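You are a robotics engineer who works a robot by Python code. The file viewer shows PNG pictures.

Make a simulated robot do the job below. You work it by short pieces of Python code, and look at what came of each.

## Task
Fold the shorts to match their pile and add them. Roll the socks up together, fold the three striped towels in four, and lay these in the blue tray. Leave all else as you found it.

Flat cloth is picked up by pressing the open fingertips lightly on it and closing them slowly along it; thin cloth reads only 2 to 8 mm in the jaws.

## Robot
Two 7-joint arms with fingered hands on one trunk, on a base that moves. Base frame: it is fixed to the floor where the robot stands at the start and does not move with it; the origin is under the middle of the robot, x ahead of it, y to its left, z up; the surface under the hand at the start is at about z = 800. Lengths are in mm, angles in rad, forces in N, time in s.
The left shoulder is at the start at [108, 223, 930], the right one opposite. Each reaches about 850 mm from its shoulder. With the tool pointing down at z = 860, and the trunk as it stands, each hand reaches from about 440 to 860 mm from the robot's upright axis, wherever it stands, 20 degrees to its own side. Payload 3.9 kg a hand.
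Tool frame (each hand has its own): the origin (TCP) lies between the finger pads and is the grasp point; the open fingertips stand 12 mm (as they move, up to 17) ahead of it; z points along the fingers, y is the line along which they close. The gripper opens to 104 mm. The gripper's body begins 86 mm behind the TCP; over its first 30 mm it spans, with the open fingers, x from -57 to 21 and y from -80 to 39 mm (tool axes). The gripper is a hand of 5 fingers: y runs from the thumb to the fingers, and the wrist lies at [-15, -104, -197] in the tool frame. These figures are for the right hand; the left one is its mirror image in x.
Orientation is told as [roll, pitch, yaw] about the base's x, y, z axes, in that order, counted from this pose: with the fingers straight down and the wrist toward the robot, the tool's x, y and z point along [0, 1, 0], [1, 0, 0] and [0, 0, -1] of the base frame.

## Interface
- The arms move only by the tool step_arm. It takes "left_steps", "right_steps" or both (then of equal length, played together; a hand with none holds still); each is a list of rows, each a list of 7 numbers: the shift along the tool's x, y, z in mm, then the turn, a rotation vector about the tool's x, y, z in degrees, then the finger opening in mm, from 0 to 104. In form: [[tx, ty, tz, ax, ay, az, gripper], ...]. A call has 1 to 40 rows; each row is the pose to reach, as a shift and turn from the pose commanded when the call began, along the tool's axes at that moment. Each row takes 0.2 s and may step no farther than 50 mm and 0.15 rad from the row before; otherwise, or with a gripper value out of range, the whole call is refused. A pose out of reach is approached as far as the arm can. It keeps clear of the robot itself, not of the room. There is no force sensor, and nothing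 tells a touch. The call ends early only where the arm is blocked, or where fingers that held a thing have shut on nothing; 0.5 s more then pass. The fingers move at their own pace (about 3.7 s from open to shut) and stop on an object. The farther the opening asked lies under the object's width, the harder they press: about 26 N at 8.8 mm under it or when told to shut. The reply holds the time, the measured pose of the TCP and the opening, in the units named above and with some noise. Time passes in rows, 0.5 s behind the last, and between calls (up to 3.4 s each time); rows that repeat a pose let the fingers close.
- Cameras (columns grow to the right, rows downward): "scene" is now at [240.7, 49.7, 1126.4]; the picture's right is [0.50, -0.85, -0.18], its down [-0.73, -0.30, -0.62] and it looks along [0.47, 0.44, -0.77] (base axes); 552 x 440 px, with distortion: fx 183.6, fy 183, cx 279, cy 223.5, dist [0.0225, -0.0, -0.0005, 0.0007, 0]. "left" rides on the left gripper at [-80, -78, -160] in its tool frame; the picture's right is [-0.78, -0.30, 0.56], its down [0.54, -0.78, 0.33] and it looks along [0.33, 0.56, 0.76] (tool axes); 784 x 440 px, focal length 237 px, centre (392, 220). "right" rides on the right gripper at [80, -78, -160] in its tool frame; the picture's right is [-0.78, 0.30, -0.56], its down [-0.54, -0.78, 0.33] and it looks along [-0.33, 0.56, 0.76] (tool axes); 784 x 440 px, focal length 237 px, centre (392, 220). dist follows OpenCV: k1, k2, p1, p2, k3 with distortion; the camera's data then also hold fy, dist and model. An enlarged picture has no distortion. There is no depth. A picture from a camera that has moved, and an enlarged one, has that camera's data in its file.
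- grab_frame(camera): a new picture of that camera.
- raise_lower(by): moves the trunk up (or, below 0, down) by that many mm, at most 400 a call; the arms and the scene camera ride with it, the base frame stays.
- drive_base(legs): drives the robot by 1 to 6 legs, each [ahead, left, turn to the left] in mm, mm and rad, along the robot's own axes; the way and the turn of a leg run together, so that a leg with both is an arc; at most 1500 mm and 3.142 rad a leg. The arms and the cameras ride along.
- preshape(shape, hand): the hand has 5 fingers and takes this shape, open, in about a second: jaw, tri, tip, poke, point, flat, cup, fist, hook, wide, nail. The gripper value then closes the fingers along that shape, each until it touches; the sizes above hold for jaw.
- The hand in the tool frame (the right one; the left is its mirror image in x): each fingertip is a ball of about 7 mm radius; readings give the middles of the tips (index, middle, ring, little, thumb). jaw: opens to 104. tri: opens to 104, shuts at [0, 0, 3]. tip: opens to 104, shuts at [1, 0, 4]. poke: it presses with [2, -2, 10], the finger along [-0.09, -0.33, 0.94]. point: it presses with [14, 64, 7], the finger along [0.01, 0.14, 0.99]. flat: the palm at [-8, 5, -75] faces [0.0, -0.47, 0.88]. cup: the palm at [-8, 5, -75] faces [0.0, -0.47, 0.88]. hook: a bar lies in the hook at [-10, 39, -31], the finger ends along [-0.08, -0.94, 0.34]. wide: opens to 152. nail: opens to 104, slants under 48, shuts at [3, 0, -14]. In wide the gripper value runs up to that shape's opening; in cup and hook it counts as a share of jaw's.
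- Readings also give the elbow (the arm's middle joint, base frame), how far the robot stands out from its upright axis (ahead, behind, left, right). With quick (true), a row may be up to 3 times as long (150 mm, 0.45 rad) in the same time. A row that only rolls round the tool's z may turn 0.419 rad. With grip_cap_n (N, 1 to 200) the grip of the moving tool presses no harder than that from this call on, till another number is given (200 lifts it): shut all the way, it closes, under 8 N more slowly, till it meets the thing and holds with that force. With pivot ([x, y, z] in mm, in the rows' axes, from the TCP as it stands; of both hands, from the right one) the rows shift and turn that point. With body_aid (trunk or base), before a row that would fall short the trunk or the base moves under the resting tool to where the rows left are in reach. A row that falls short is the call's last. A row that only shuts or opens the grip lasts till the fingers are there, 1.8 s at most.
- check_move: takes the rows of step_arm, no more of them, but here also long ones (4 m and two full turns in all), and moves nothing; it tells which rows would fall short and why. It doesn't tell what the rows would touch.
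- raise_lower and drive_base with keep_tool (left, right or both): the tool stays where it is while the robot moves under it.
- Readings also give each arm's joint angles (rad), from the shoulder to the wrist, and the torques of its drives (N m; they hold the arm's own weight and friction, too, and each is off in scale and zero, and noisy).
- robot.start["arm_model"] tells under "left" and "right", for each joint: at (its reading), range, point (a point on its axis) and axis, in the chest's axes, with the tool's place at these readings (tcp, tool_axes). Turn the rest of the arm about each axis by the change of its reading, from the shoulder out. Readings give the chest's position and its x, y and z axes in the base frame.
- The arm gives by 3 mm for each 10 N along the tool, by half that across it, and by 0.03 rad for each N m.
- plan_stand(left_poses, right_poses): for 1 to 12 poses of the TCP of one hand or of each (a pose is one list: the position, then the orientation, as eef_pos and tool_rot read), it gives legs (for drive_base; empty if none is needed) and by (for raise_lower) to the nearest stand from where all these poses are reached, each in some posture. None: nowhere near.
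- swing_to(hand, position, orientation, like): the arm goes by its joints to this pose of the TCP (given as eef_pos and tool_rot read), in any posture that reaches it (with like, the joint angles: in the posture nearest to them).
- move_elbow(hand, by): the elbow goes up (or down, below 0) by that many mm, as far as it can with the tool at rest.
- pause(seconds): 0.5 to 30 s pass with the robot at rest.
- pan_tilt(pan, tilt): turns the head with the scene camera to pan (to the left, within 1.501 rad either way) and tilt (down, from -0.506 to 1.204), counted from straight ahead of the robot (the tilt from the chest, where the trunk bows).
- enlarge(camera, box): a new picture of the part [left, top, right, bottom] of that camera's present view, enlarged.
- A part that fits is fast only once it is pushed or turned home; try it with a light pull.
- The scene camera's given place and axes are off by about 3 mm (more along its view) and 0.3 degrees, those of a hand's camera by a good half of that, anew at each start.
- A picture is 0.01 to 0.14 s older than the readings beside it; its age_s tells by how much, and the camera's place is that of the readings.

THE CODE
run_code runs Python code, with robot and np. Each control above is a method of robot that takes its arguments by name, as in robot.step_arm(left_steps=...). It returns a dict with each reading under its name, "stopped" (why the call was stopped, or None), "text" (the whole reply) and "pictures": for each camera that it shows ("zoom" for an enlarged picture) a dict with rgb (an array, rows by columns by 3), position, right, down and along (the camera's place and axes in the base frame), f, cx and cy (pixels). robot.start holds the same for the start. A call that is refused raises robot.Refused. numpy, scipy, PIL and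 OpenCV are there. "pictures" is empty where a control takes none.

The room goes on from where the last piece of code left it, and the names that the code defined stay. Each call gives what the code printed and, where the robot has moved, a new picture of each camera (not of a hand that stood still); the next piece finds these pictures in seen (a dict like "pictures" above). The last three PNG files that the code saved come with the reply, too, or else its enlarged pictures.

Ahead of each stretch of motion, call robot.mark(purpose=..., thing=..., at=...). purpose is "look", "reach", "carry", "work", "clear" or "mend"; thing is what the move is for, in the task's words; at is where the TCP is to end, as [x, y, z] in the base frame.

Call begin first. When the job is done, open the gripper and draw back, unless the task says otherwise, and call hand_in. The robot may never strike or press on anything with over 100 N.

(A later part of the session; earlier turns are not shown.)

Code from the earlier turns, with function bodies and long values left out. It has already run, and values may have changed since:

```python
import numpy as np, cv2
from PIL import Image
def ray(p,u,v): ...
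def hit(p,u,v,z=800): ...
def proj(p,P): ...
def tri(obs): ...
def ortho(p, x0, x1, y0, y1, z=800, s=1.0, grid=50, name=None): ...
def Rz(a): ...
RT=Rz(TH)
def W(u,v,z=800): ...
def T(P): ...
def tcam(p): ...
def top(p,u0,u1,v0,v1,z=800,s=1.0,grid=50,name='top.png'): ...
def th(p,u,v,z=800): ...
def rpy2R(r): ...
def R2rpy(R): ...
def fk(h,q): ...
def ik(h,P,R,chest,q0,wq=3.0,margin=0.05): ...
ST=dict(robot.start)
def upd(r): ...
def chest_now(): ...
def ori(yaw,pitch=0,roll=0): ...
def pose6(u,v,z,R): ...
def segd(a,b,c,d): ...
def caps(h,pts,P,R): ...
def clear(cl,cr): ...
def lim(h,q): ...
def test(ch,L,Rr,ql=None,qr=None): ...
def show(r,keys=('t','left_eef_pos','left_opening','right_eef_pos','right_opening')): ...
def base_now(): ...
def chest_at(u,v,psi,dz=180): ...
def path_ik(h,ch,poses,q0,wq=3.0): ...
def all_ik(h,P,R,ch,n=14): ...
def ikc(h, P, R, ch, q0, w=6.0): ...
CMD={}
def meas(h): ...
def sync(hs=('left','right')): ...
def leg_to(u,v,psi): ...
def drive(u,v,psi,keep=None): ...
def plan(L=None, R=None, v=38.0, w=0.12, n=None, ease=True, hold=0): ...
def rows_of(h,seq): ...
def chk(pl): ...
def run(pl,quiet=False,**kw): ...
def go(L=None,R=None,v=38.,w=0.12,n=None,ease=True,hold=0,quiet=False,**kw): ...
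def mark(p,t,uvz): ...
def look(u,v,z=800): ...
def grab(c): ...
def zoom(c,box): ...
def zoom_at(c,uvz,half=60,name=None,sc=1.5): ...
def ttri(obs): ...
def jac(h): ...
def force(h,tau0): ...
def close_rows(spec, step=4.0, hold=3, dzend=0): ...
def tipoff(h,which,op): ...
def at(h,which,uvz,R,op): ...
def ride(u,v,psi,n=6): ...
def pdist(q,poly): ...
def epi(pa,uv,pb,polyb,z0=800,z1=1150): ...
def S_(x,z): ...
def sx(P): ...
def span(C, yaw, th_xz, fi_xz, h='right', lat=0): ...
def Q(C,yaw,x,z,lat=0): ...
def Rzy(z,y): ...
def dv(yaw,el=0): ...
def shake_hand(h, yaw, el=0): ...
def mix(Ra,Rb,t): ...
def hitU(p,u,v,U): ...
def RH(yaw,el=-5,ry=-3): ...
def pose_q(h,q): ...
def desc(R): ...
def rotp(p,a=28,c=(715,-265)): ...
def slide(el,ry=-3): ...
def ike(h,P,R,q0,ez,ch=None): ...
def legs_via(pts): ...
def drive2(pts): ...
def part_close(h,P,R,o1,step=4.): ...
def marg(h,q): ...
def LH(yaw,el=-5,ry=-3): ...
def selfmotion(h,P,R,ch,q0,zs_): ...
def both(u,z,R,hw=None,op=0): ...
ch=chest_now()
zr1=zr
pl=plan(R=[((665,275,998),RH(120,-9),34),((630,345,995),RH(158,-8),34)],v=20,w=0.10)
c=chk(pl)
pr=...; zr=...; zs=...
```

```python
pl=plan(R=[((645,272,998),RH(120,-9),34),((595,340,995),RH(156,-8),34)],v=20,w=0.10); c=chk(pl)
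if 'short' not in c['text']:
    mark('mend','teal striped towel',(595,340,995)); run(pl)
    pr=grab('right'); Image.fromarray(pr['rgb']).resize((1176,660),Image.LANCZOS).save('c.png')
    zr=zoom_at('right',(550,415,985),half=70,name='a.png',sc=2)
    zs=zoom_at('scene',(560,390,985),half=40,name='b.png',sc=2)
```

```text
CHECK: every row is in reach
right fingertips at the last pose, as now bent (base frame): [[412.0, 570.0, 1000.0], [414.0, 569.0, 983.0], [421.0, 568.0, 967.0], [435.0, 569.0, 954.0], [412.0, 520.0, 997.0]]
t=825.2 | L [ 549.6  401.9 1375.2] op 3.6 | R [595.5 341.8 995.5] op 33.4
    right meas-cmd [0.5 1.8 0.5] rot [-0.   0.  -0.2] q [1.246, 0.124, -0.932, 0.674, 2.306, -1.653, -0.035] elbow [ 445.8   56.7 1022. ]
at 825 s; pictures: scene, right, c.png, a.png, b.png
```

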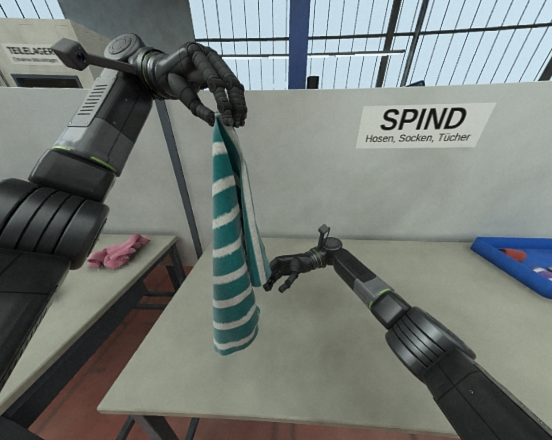

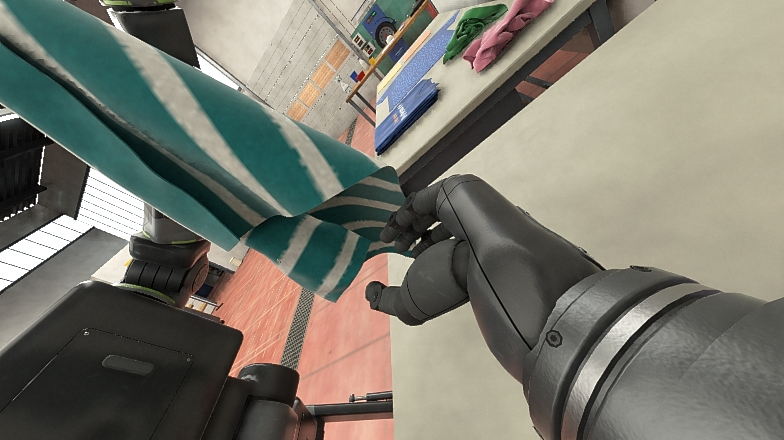

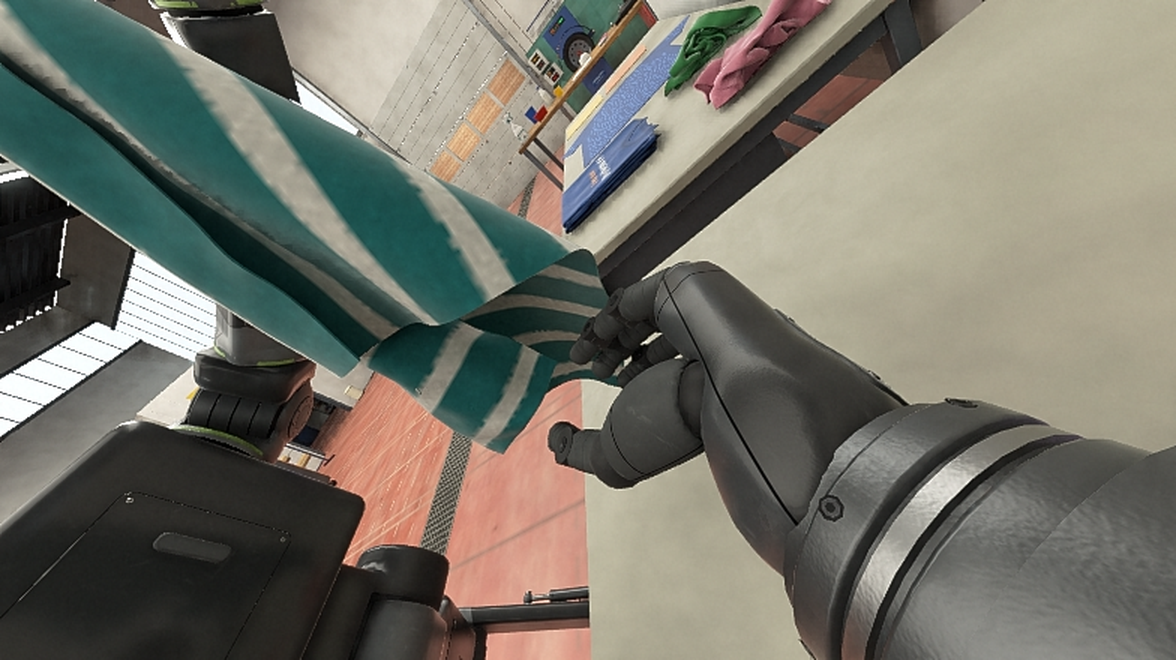

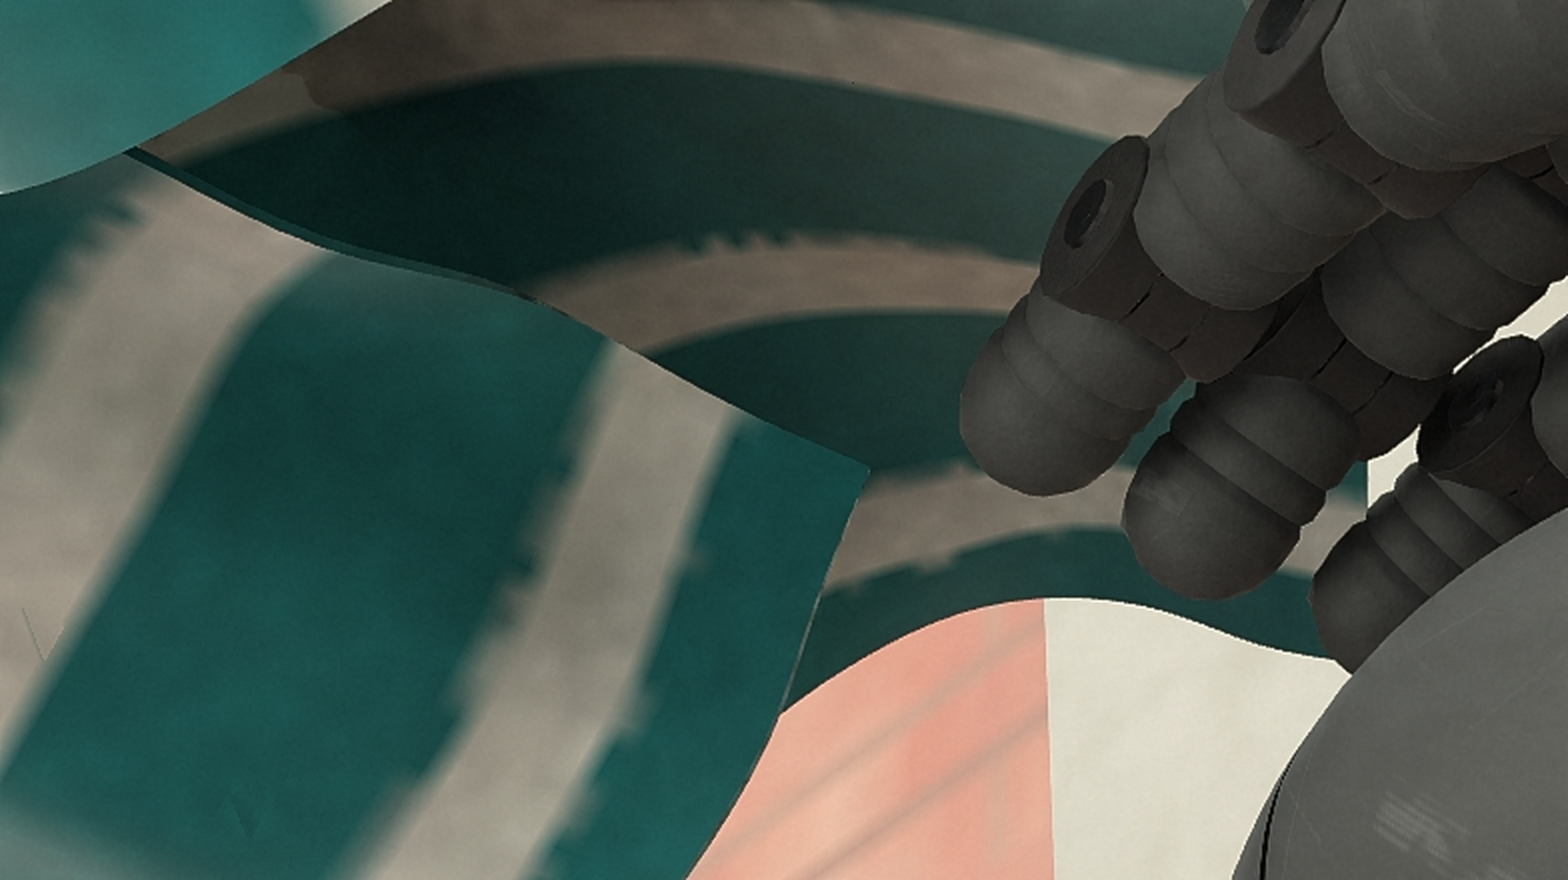

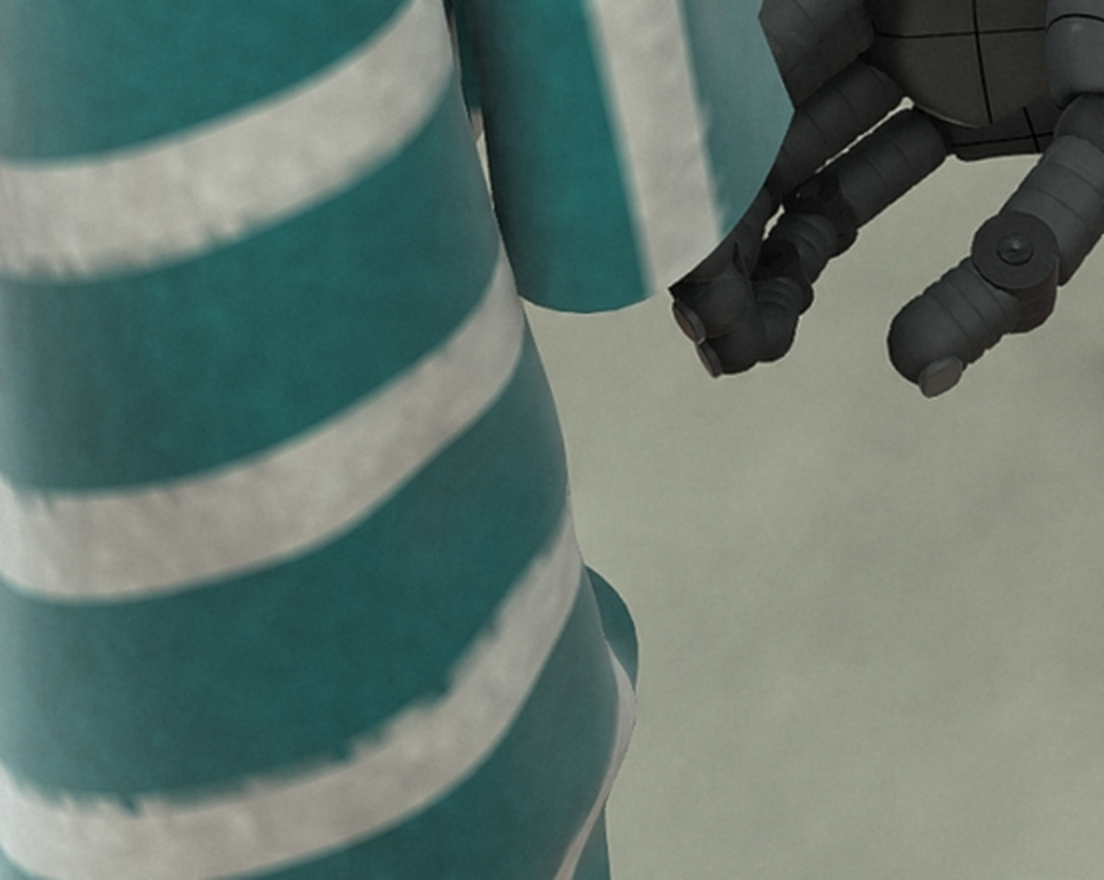

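```python
print('D',ttri([(zr,869/2,467/2),(zr1,778/2,686/2)]))
print('w9 lo',ttri([(zr,740/2,409/2),(zr1,637/2,718/2)]))
print('w9 hi',ttri([(zr,612/2,341/2),(zr1,495/2,702/2)]))
print('w8 lo',ttri([(zr,325/2,248/2),(zr1,222/2,673/2)]))
print('w9 lo notch',ttri([(zr,700/2,557/2),(zr1,650/2,848/2)]))
print('hem',ttri([(zr,765/2,750/2),(zs,638/2,660/2)]))
print('far wall pts',ttri([(pr,585/1.5,249/1.5),(grab('scene') if 0 else zr1,838/2,0)]))
for V in (430,450,470): 
    o,d=ray(zr,1000/2,300/2); o=T(o); d=RT.T@d; print(V,o+d*(V-o[1])/d[1])
```

```text
D (array([561.4, 403.7, 983.5]), array([0.6, 0.6]))
w9 lo (array([557. , 405.9, 996.6]), array([0.5, 0.5]))
w9 hi (array([ 556.9,  403.9, 1012.3]), array([0.3, 0.3]))
w8 lo (array([ 557.1,  392.6, 1041.7]), array([0.6, 0.6]))
w9 lo notch (array([547.6, 395.2, 993.1]), array([0.2, 0.2]))
hem (array([534.4, 378.2, 972.5]), array([10.1, 10.1]))
far wall pts (array([ 630.9,  426.8, 1013.4]), array([9.9, 9.9]))
430 [569.8 430.  974. ]
450 [557.8 450.  962.1]
470 [545.7 470.  950.2]
at 825 s; pictures: none, as the robot has not moved
```

```python
Rh=RH(166,-10)
pl=plan(R=[((583,380,1000),RH(160,-9),36),((565,392,1002),RH(164,-10),36),((545,393,1001),Rh,36)],v=11,w=0.06); c=chk(pl)
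if 'short' not in c['text']:
    mark('mend','teal striped towel',(545,393,1001)); run(pl)
    zr=zoom('right',[310,180,460,330]); Image.fromarray(zr['rgb']).resize((zr['rgb'].shape[1]*2,zr['rgb'].shape[0]*2),Image.LANCZOS).save('a.png')
    zs=zoom_at('scene',(555,390,995),half=35,name='b.png',sc=2)
```

```text
CHECK: every row is in reach
right fingertips at the last pose, as now bent (base frame): [[341.0, 598.0, 1006.0], [344.0, 598.0, 989.0], [351.0, 598.0, 973.0], [365.0, 601.0, 960.0], [350.0, 550.0, 1002.0]]
t=827.6 | L [ 549.6  402.4 1375.2] op 3.6 | R [ 545.   394.6 1002. ] op 34.9
    right meas-cmd [0.  1.6 1. ] rot [-0.1 -0.   0. ] q [1.237, 0.017, -0.946, 0.75, 2.257, -1.676, -0.005] elbow [ 445.3   91.6 1019. ]
at 830 s; pictures: scene, right, a.png, b.png
```

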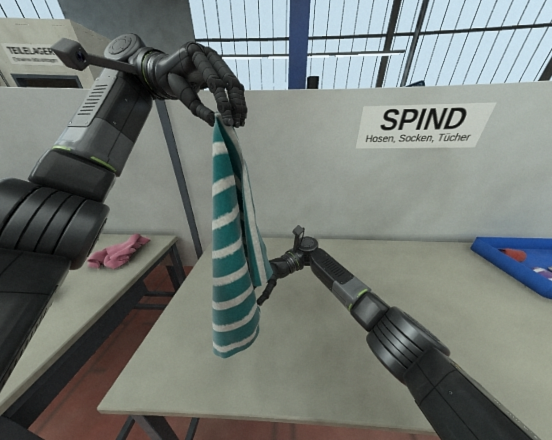

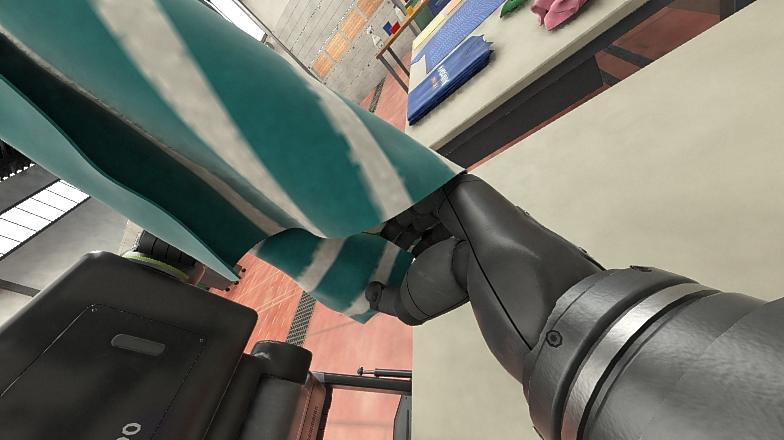

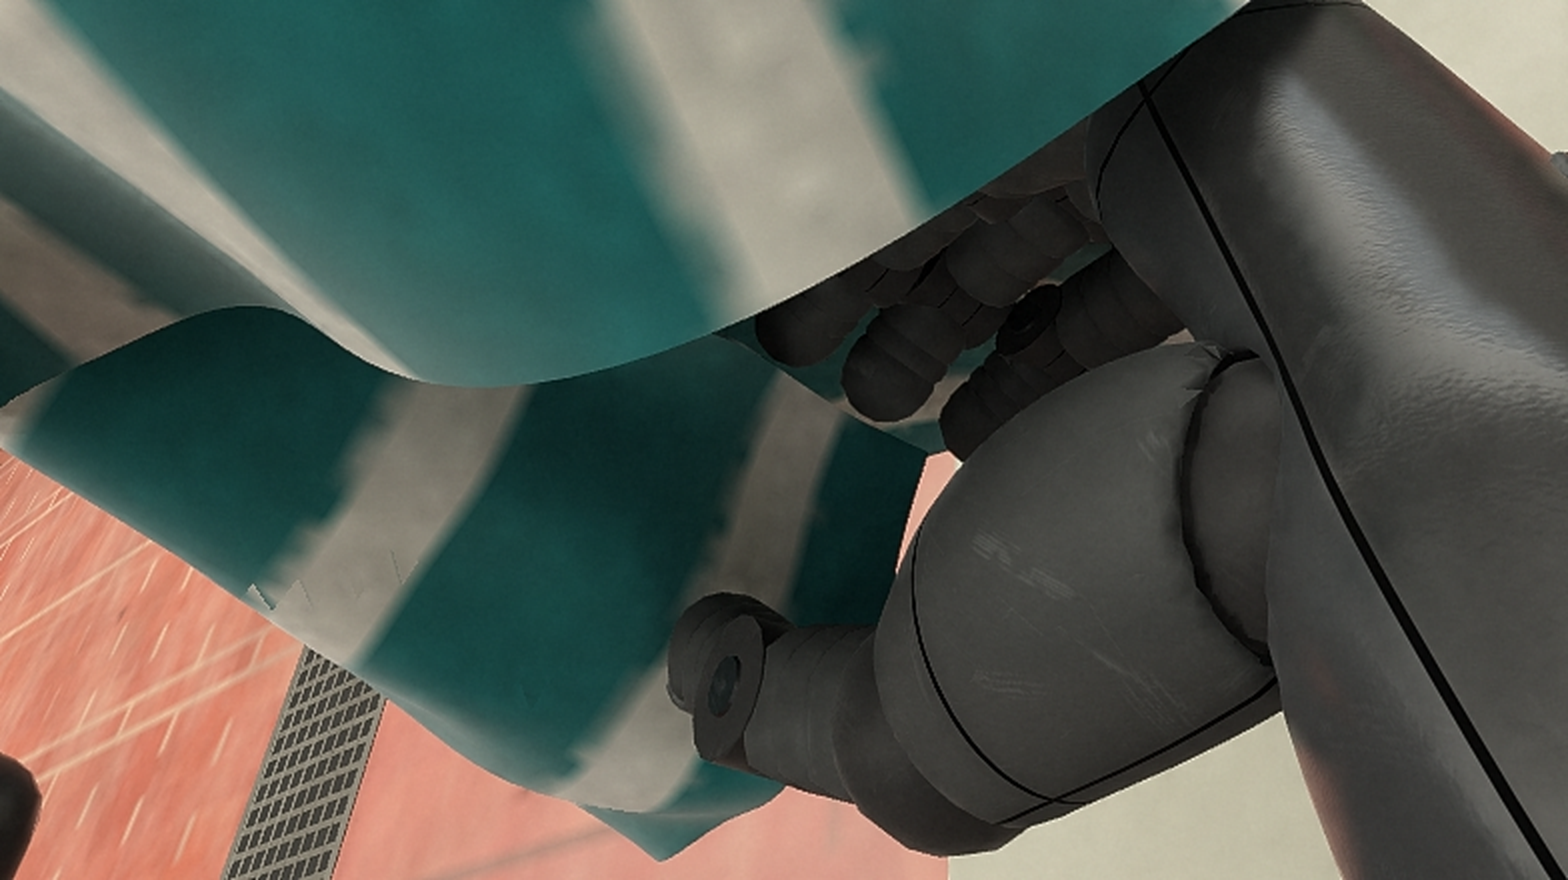

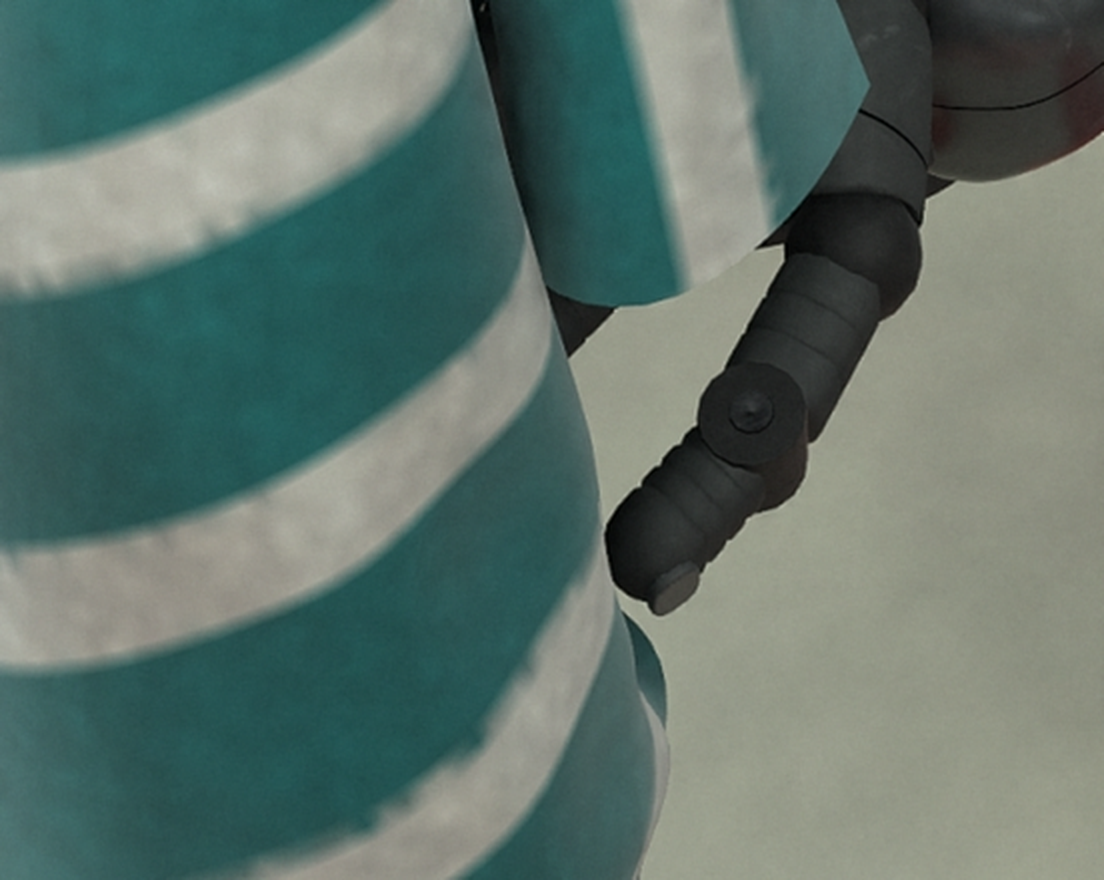

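```python
print('D',th(zr,926/2,454/2,984),'w9lo',th(zr,840/2,410/2,997),'notch',th(zr,822/2,522/2,993.5),'w9hi',th(zr,778/2,372/2,1012.5))
Pm,Rm=meas('right')
for nm in ('thumb','index','fing'): print(nm,T(Pm+Rm@tipoff('right',nm,35)))
```

```text
D [552.4 409.1 984. ] w9lo [546.6 412.1 997. ] notch [541.4 396.6 993.5] w9hi [ 549.5  408.1 1012.5]
thumb [ 536.1  371.1 1002.8]
index [ 546.4  419.8 1005.9]
fing [547.6 419.  997.6]
at 830 s; pictures: none, as the robot has not moved
```

```python
ws=[at('right','fing',(540,420,997.5),Rh,48),at('right','fing',(529,418,997),Rh,54),at('right','fing',(529,403,997),Rh,50)]
pl=plan(R=ws,v=6,w=0.06,hold=1); c=chk(pl)
if 'short' not in c['text']:
    mark('mend','teal striped towel',ws[-1][0]); run(pl)
    zr=zoom('right',[310,180,460,330]); Image.fromarray(zr['rgb']).resize((zr['rgb'].shape[1]*2,zr['rgb'].shape[0]*2),Image.LANCZOS).save('a.png')
    zs=zoom_at('scene',(545,385,995),half=35,name='b.png',sc=2)
```

```text
CHECK: every row is in reach
right fingertips at the last pose, as now bent (base frame): [[330.0, 571.0, 1006.0], [333.0, 571.0, 990.0], [340.0, 571.0, 974.0], [354.0, 574.0, 961.0], [340.0, 522.0, 1003.0]]
t=831.7 | L [ 549.5  402.1 1375.2] op 3.6 | R [ 524.7  373.4 1002.7] op 50.6
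    right meas-cmd [0.2 2.1 0.9] rot [-0.1 -0.  -0.1] q [1.18, 0.134, -0.962, 0.972, 2.292, -1.614, 0.065] elbow [ 437.    53.8 1001. ]
at 832 s; pictures: scene, right, a.png, b.png
```

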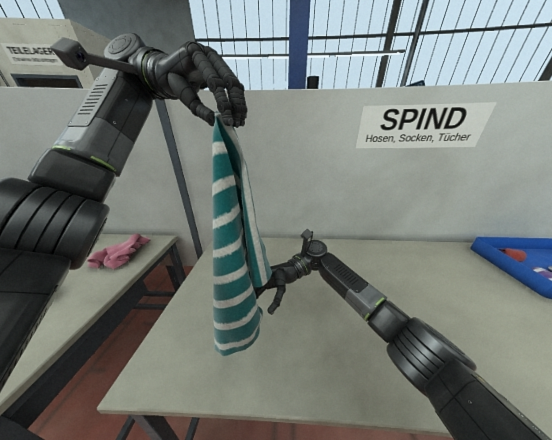

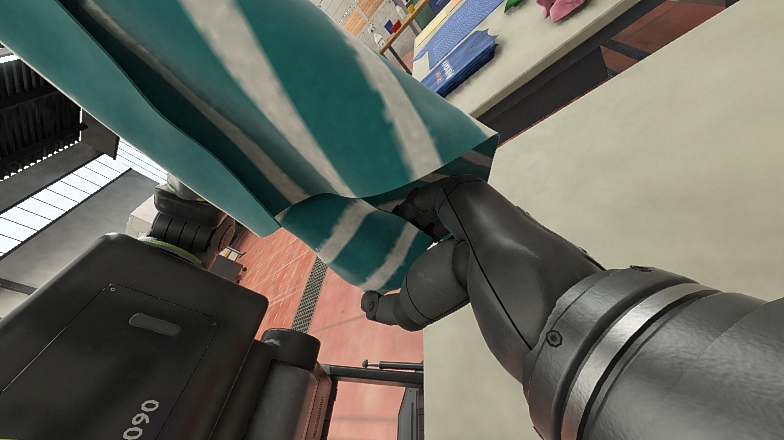

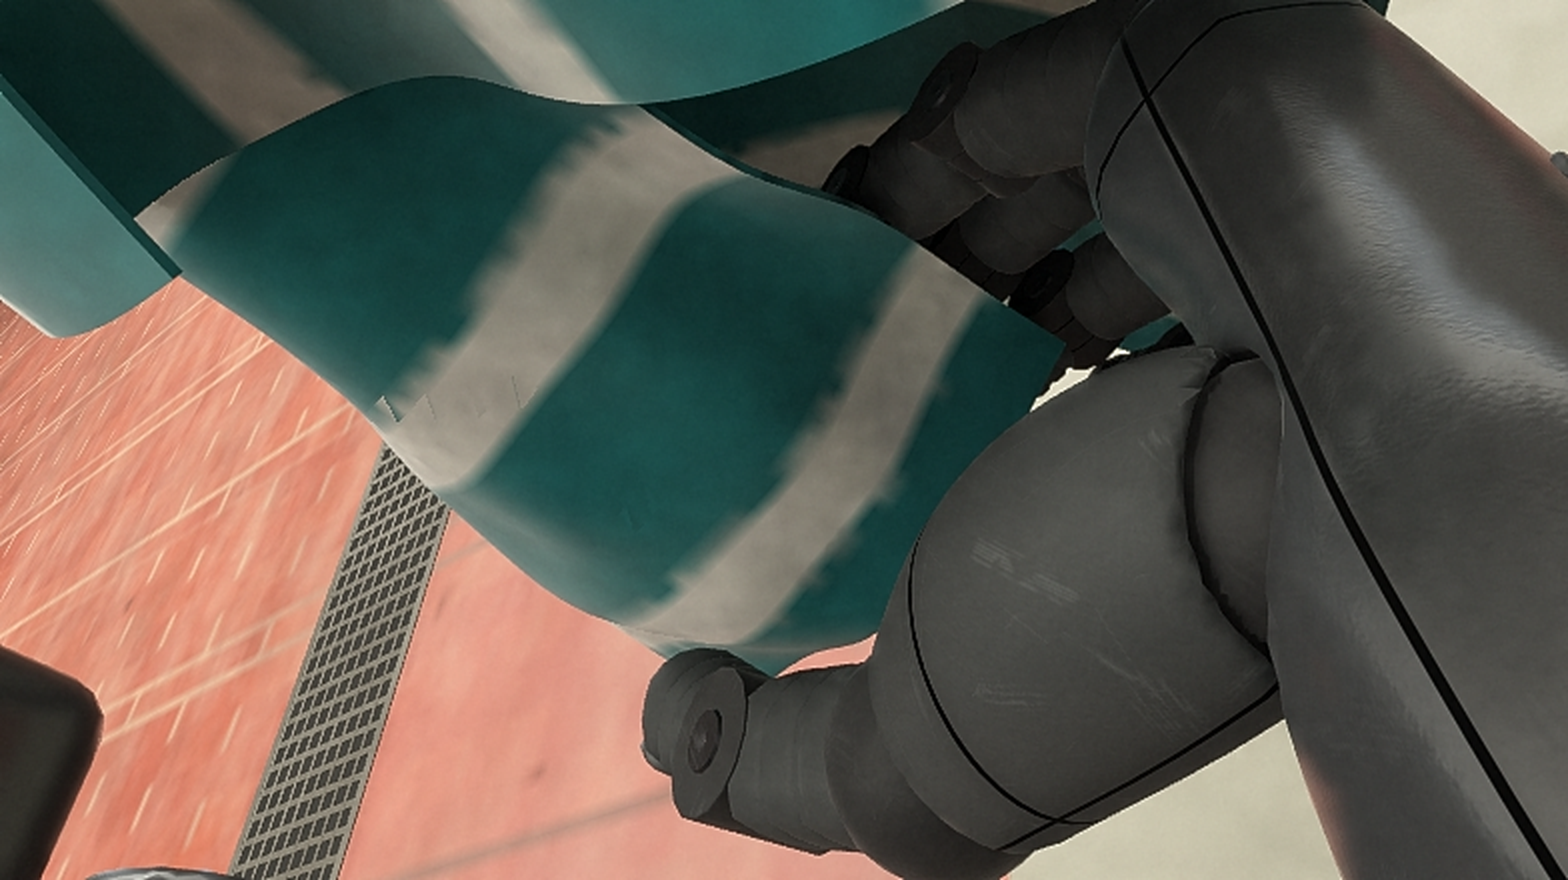

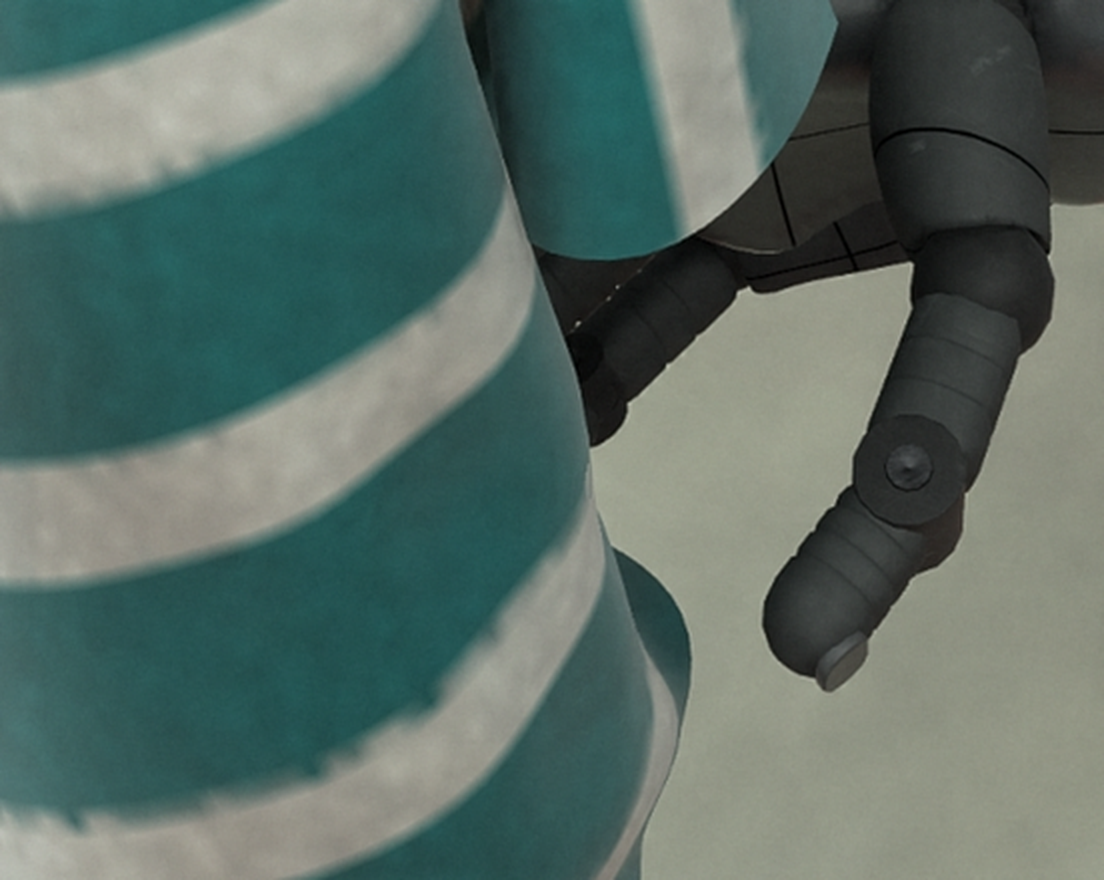

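```python
print('D',th(zr,1065/2,345/2,984),'w9lo',th(zr,982/2,286/2,997),'notch',th(zr,945/2,388/2,993.5),'notch2',th(zr,895/2,492/2,990))
p0=T(CMD['right'][0])
r=run(close_rows({'right':(tuple(p0+np.array([2,0,0])),(542,383,1001.5),Rh)},step=4,hold=3))
print(ST['right_fingertips'])
zr=zoom('right',[330,200,450,310]); Image.fromarray(zr['rgb']).resize((zr['rgb'].shape[1]*2,zr['rgb'].shape[0]*2),Image.LANCZOS).save('a.png')
```

```text
D [556.4 396.  984. ] w9lo [551.7 400.9 997. ] notch [542.2 389.1 993.5] notch2 [530.5 378.1 990. ]
t=836.0 | L [ 549.5  402.3 1375.2] op 3.6 | R [ 542.   384.9 1002.1] op 6.3
    right meas-cmd [0.  1.9 0.6] rot [-0.1 -0.   0. ] q [1.227, 0.058, -0.96, 0.806, 2.279, -1.663, 0.007] elbow [ 444.3   79.  1015. ]
[[6.5, 8.3, 4.3], [-10.8, 9.2, 1.7], [-28.0, 6.2, 1.2], [-42.8, 7.3, -12.2], [1.6, -4.2, 1.0]]
at 836 s; pictures: scene, right, a.png
```

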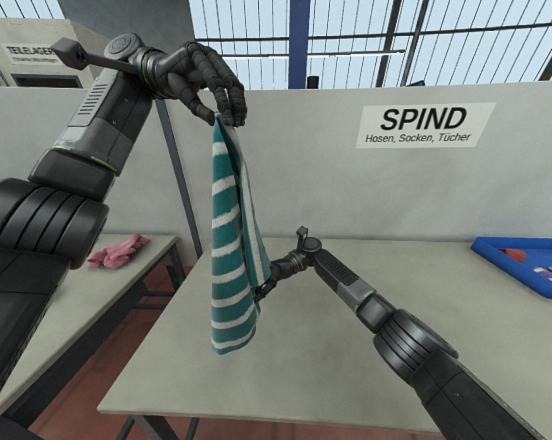

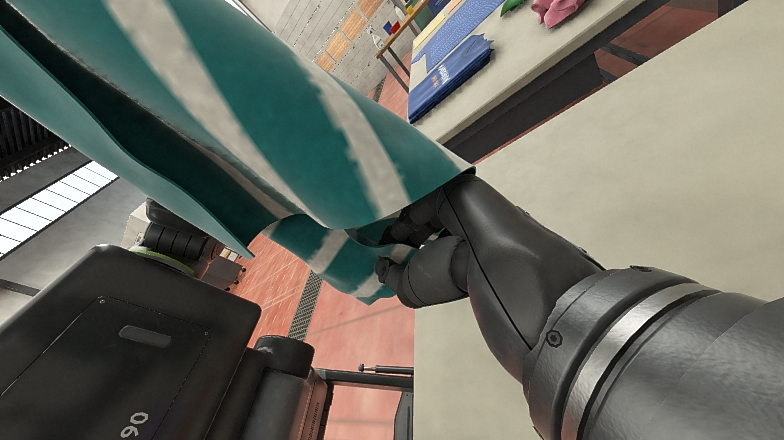

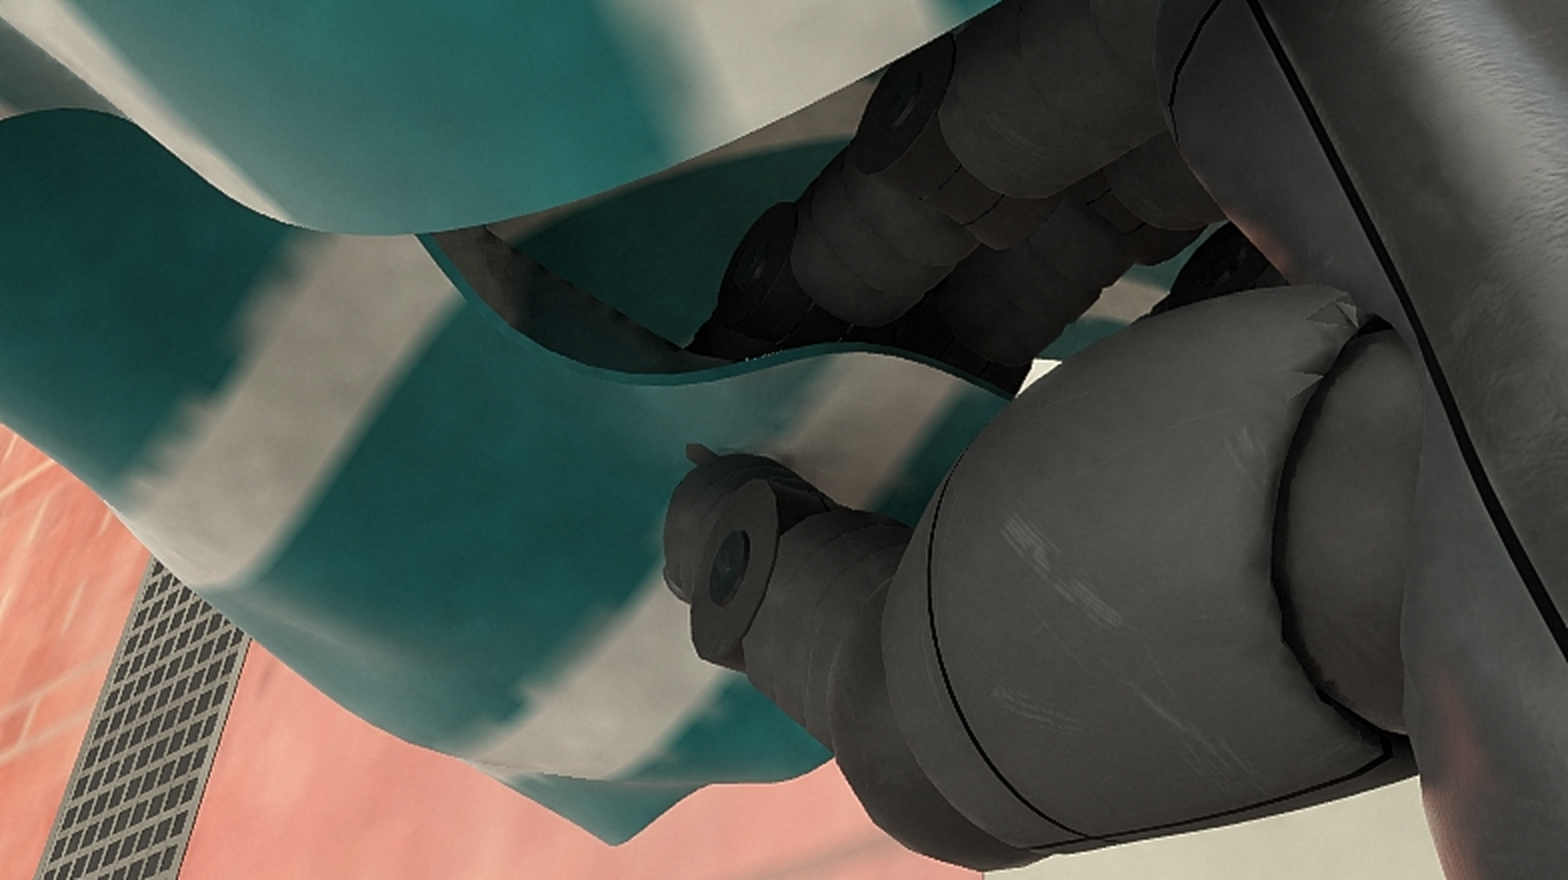

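```python
Re=ori(0,15)
L=[((590,402,1368),ori(-80,40),0),((650,425,1335),ori(-40,38),0),((715,468,1245),ori(-10,27),0),((765,495,1145),Re,0)]
Rw=[((570,305,1008),RH(130,-10),0),((630,228,1025),RH(95,-12),0),((705,145,1075),mix(RH(90,-12),Re,.5),0),((765,109,1145),Re,0)]
pl=plan(L=L,R=Rw,v=24,w=0.10); c=chk(pl)
print([int(np.linalg.norm(a[0]-b[0])) for a,b in zip(pl['left'],pl['right'])])
if 'short' not in c['text']:
    mark('work','teal striped towel',(765,495,1145)); run(pl)
    look(720,302,900)
    zs=zoom_at('scene',(765,302,980),half=110,name='b.png',sc=2)
```

```text
CHECK: every row is in reach
left fingertips at the last pose, as now bent (base frame): [[524.0, 751.0, 1144.0], [516.0, 765.0, 1144.0], [506.0, 780.0, 1146.0], [499.0, 794.0, 1158.0], [510.0, 752.0, 1143.0]]
right fingertips at the last pose, as now bent (base frame): [[668.0, 407.0, 1144.0], [674.0, 391.0, 1146.0], [678.0, 374.0, 1146.0], [683.0, 360.0, 1159.0], [659.0, 397.0, 1144.0]]
[374, 374, 374, 373, 373, 373, 373, 373, 373, 372, 372, 371, 370, 369, 368, 367, 367, 365, 364, 363, 363, 363, 364, 364, 365, 366, 368, 370, 373, 376, 380, 384, 386]
t=843.5 | L [ 764.5  495.6 1145.3] op 3.6 | R [ 764.4  109.9 1145.5] op 1.5
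    left meas-cmd [-0.5  0.6  0.3] rot [-0.  -0.3  0.1] q [1.99, 0.648, -1.564, 1.429, 1.152, -1.185, 0.866] elbow [ 393.5  708.9 1230. ]
    right meas-cmd [-0.6  0.9  0.5] rot [ 0.2  0.2 -0. ] q [1.813, 0.637, -1.279, 1.431, 1.016, -1.325, 0.782] elbow [ 409.8  -98.5 1189. ]
at 846 s; pictures: scene, right, left, b.png
```

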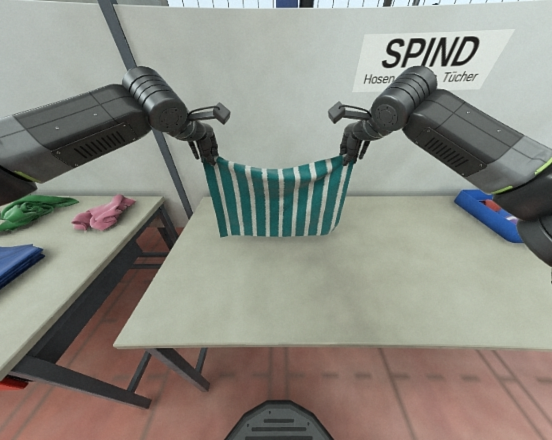

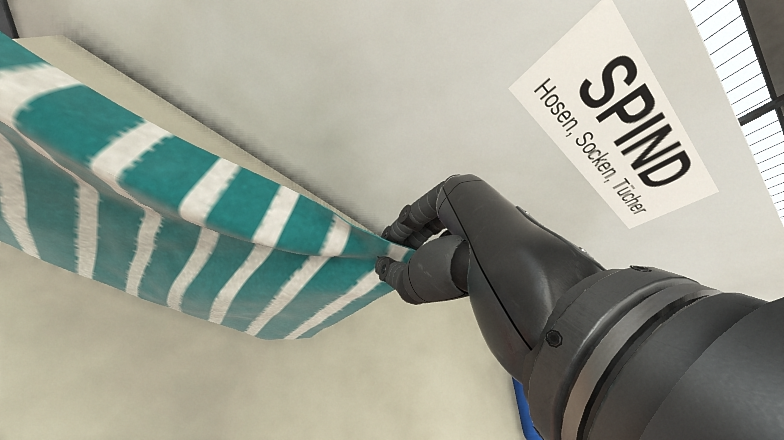

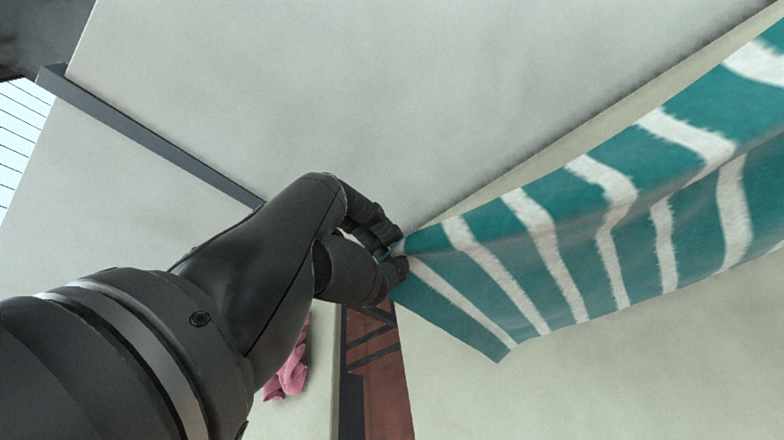

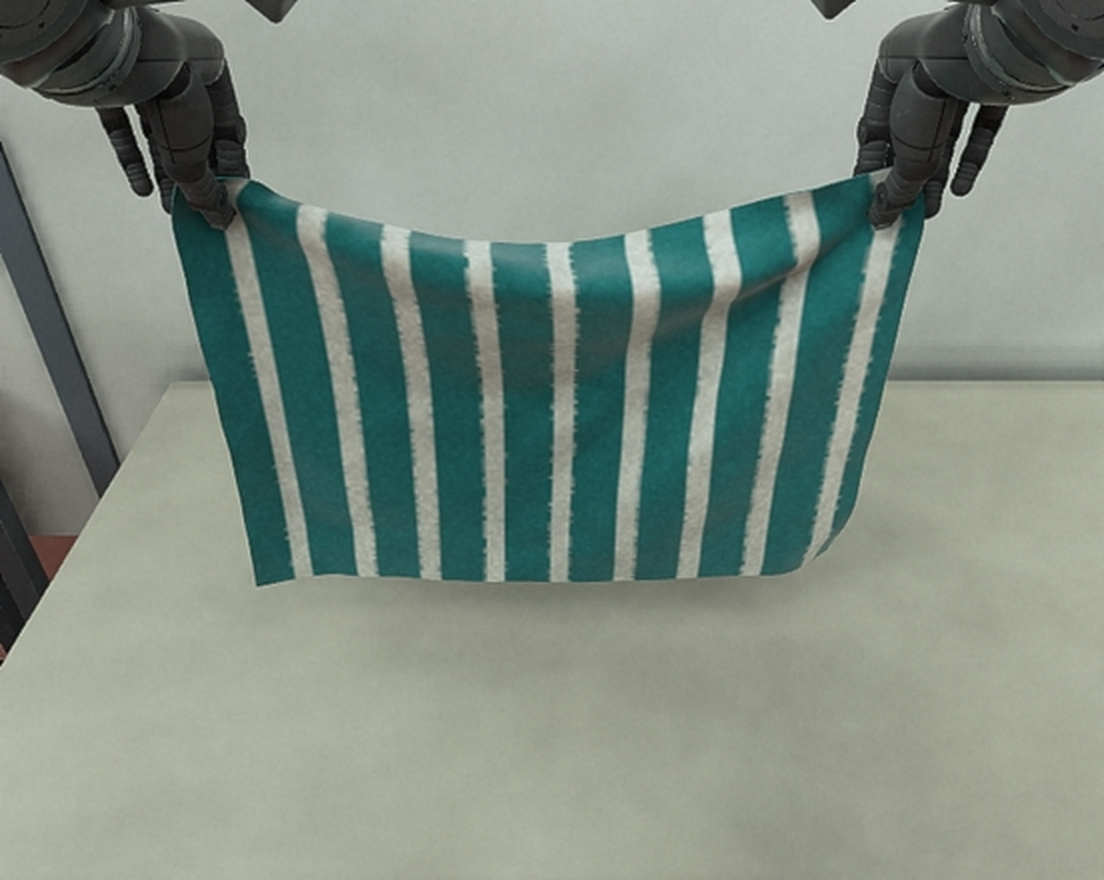

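```python
pL=seen['left']; pR=seen['right']
print('BL',ttri([(zs,258/2,586/2),(pL,498,363)]))
print('b w8',ttri([(zs,752/2,575/2),(pR,251,334)]))
z1=zoom_at('scene',(765,495,1140),half=20,name='b.png',sc=1.5)
z2=zoom_at('scene',(765,110,1140),half=20,name='c.png',sc=1.5)
zr=zoom('right',[240,200,440,360]); Image.fromarray(zr['rgb']).resize((zr['rgb'].shape[1]*3//2,zr['rgb'].shape[0]*3//2),Image.LANCZOS).save('a.png')
print(ST['right_fingertips'])
```

```text
BL (array([745.9, 528.1, 859.1]), array([2.9, 2.9]))
b w8 (array([765.1, 144.7, 852.9]), array([1.2, 1.2]))
[[6.5, 8.3, 4.3], [-10.6, 7.4, 3.4], [-28.3, 1.1, 1.0], [-42.4, 5.1, -12.0], [-0.1, -3.2, 2.0]]
at 846 s; pictures: b.png, c.png, a.png
```

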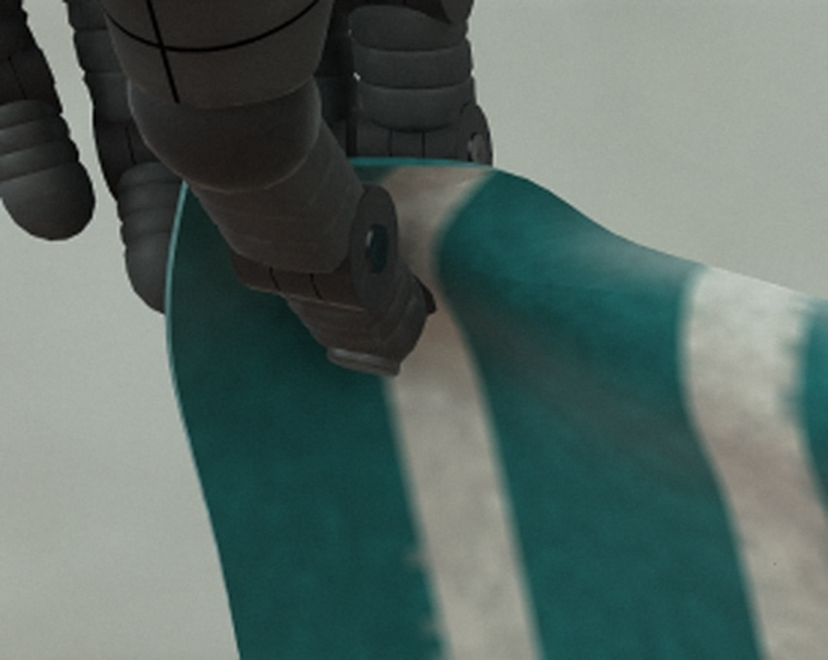

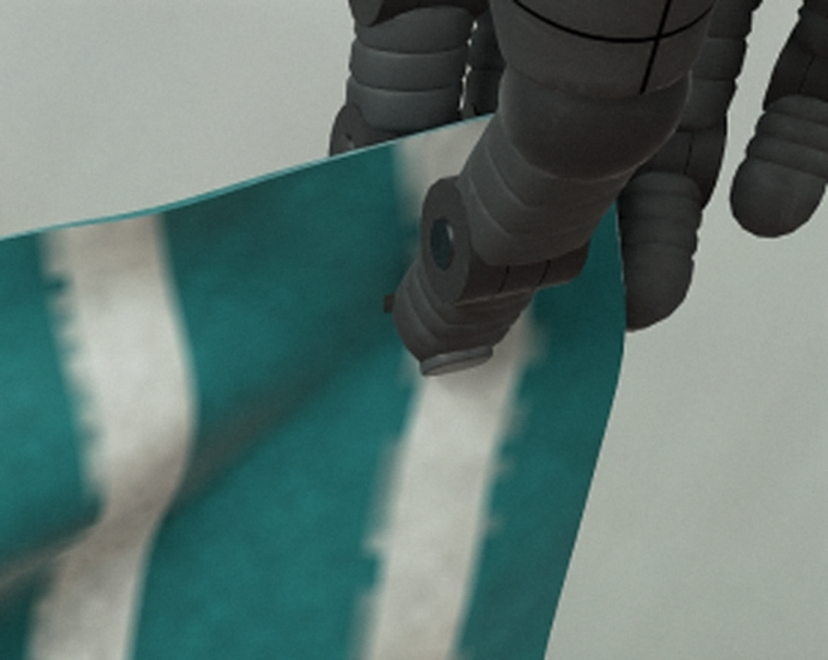

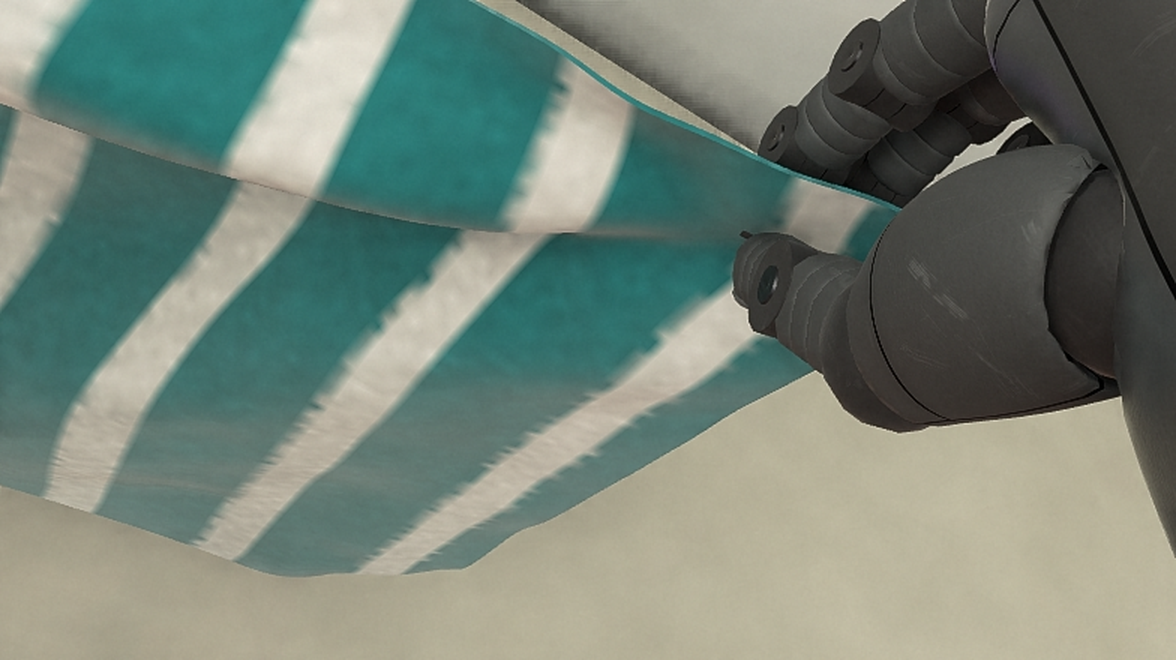

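```python
VC=302; HW=200
def both(u,z,R,hw=None,op=0,du=0,dz=-4):
    hw=HW if hw is None else hw
    return ((u,VC+hw,z),R,op),((u+du,VC-hw,z+dz),R,op)
ws=[both(776,1122,ori(0,15),198),both(772,1099,ori(0,14)),both(748,1081,ori(0,13)),both(705,1055,ori(0,12)),both(655,1012,ori(0,10)),both(610,967,ori(0,8)),both(584,941,ori(0,6))]
pl=plan(L=[w[0] for w in ws],R=[w[1] for w in ws],v=15); c=chk(pl)
if 'short' not in c['text']:
    mark('work','teal striped towel',(584,VC+HW,941)); run(pl)
    zs=zoom_at('scene',(660,302,830),half=110,name='b.png',sc=2)
```

```text
CHECK: every row is in reach
left fingertips at the last pose, as now bent (base frame): [[354.0, 687.0, 938.0], [346.0, 701.0, 939.0], [336.0, 717.0, 941.0], [331.0, 731.0, 954.0], [341.0, 688.0, 940.0]]
right fingertips at the last pose, as now bent (base frame): [[505.0, 331.0, 934.0], [510.0, 315.0, 935.0], [511.0, 297.0, 937.0], [519.0, 284.0, 950.0], [496.0, 321.0, 936.0]]
t=850.8 | L [583.3 502.7 941.1] op 3.6 | R [583.6 103.3 936.9] op 1.5
    left meas-cmd [-0.7  0.7  0.1] rot [ 0.  -0.1  0.1] q [1.744, 0.997, -1.73, 2.208, 0.838, -1.257, 1.36] elbow [ 330.3  790.8 1154. ]
    right meas-cmd [-0.4  1.3 -0.1] rot [ 0.  -0.   0.1] q [1.459, 1.009, -1.412, 2.211, 0.791, -1.363, 1.248] elbow [ 328.6 -185.9 1106. ]
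at 851 s; pictures: scene, right, left, b.png
```

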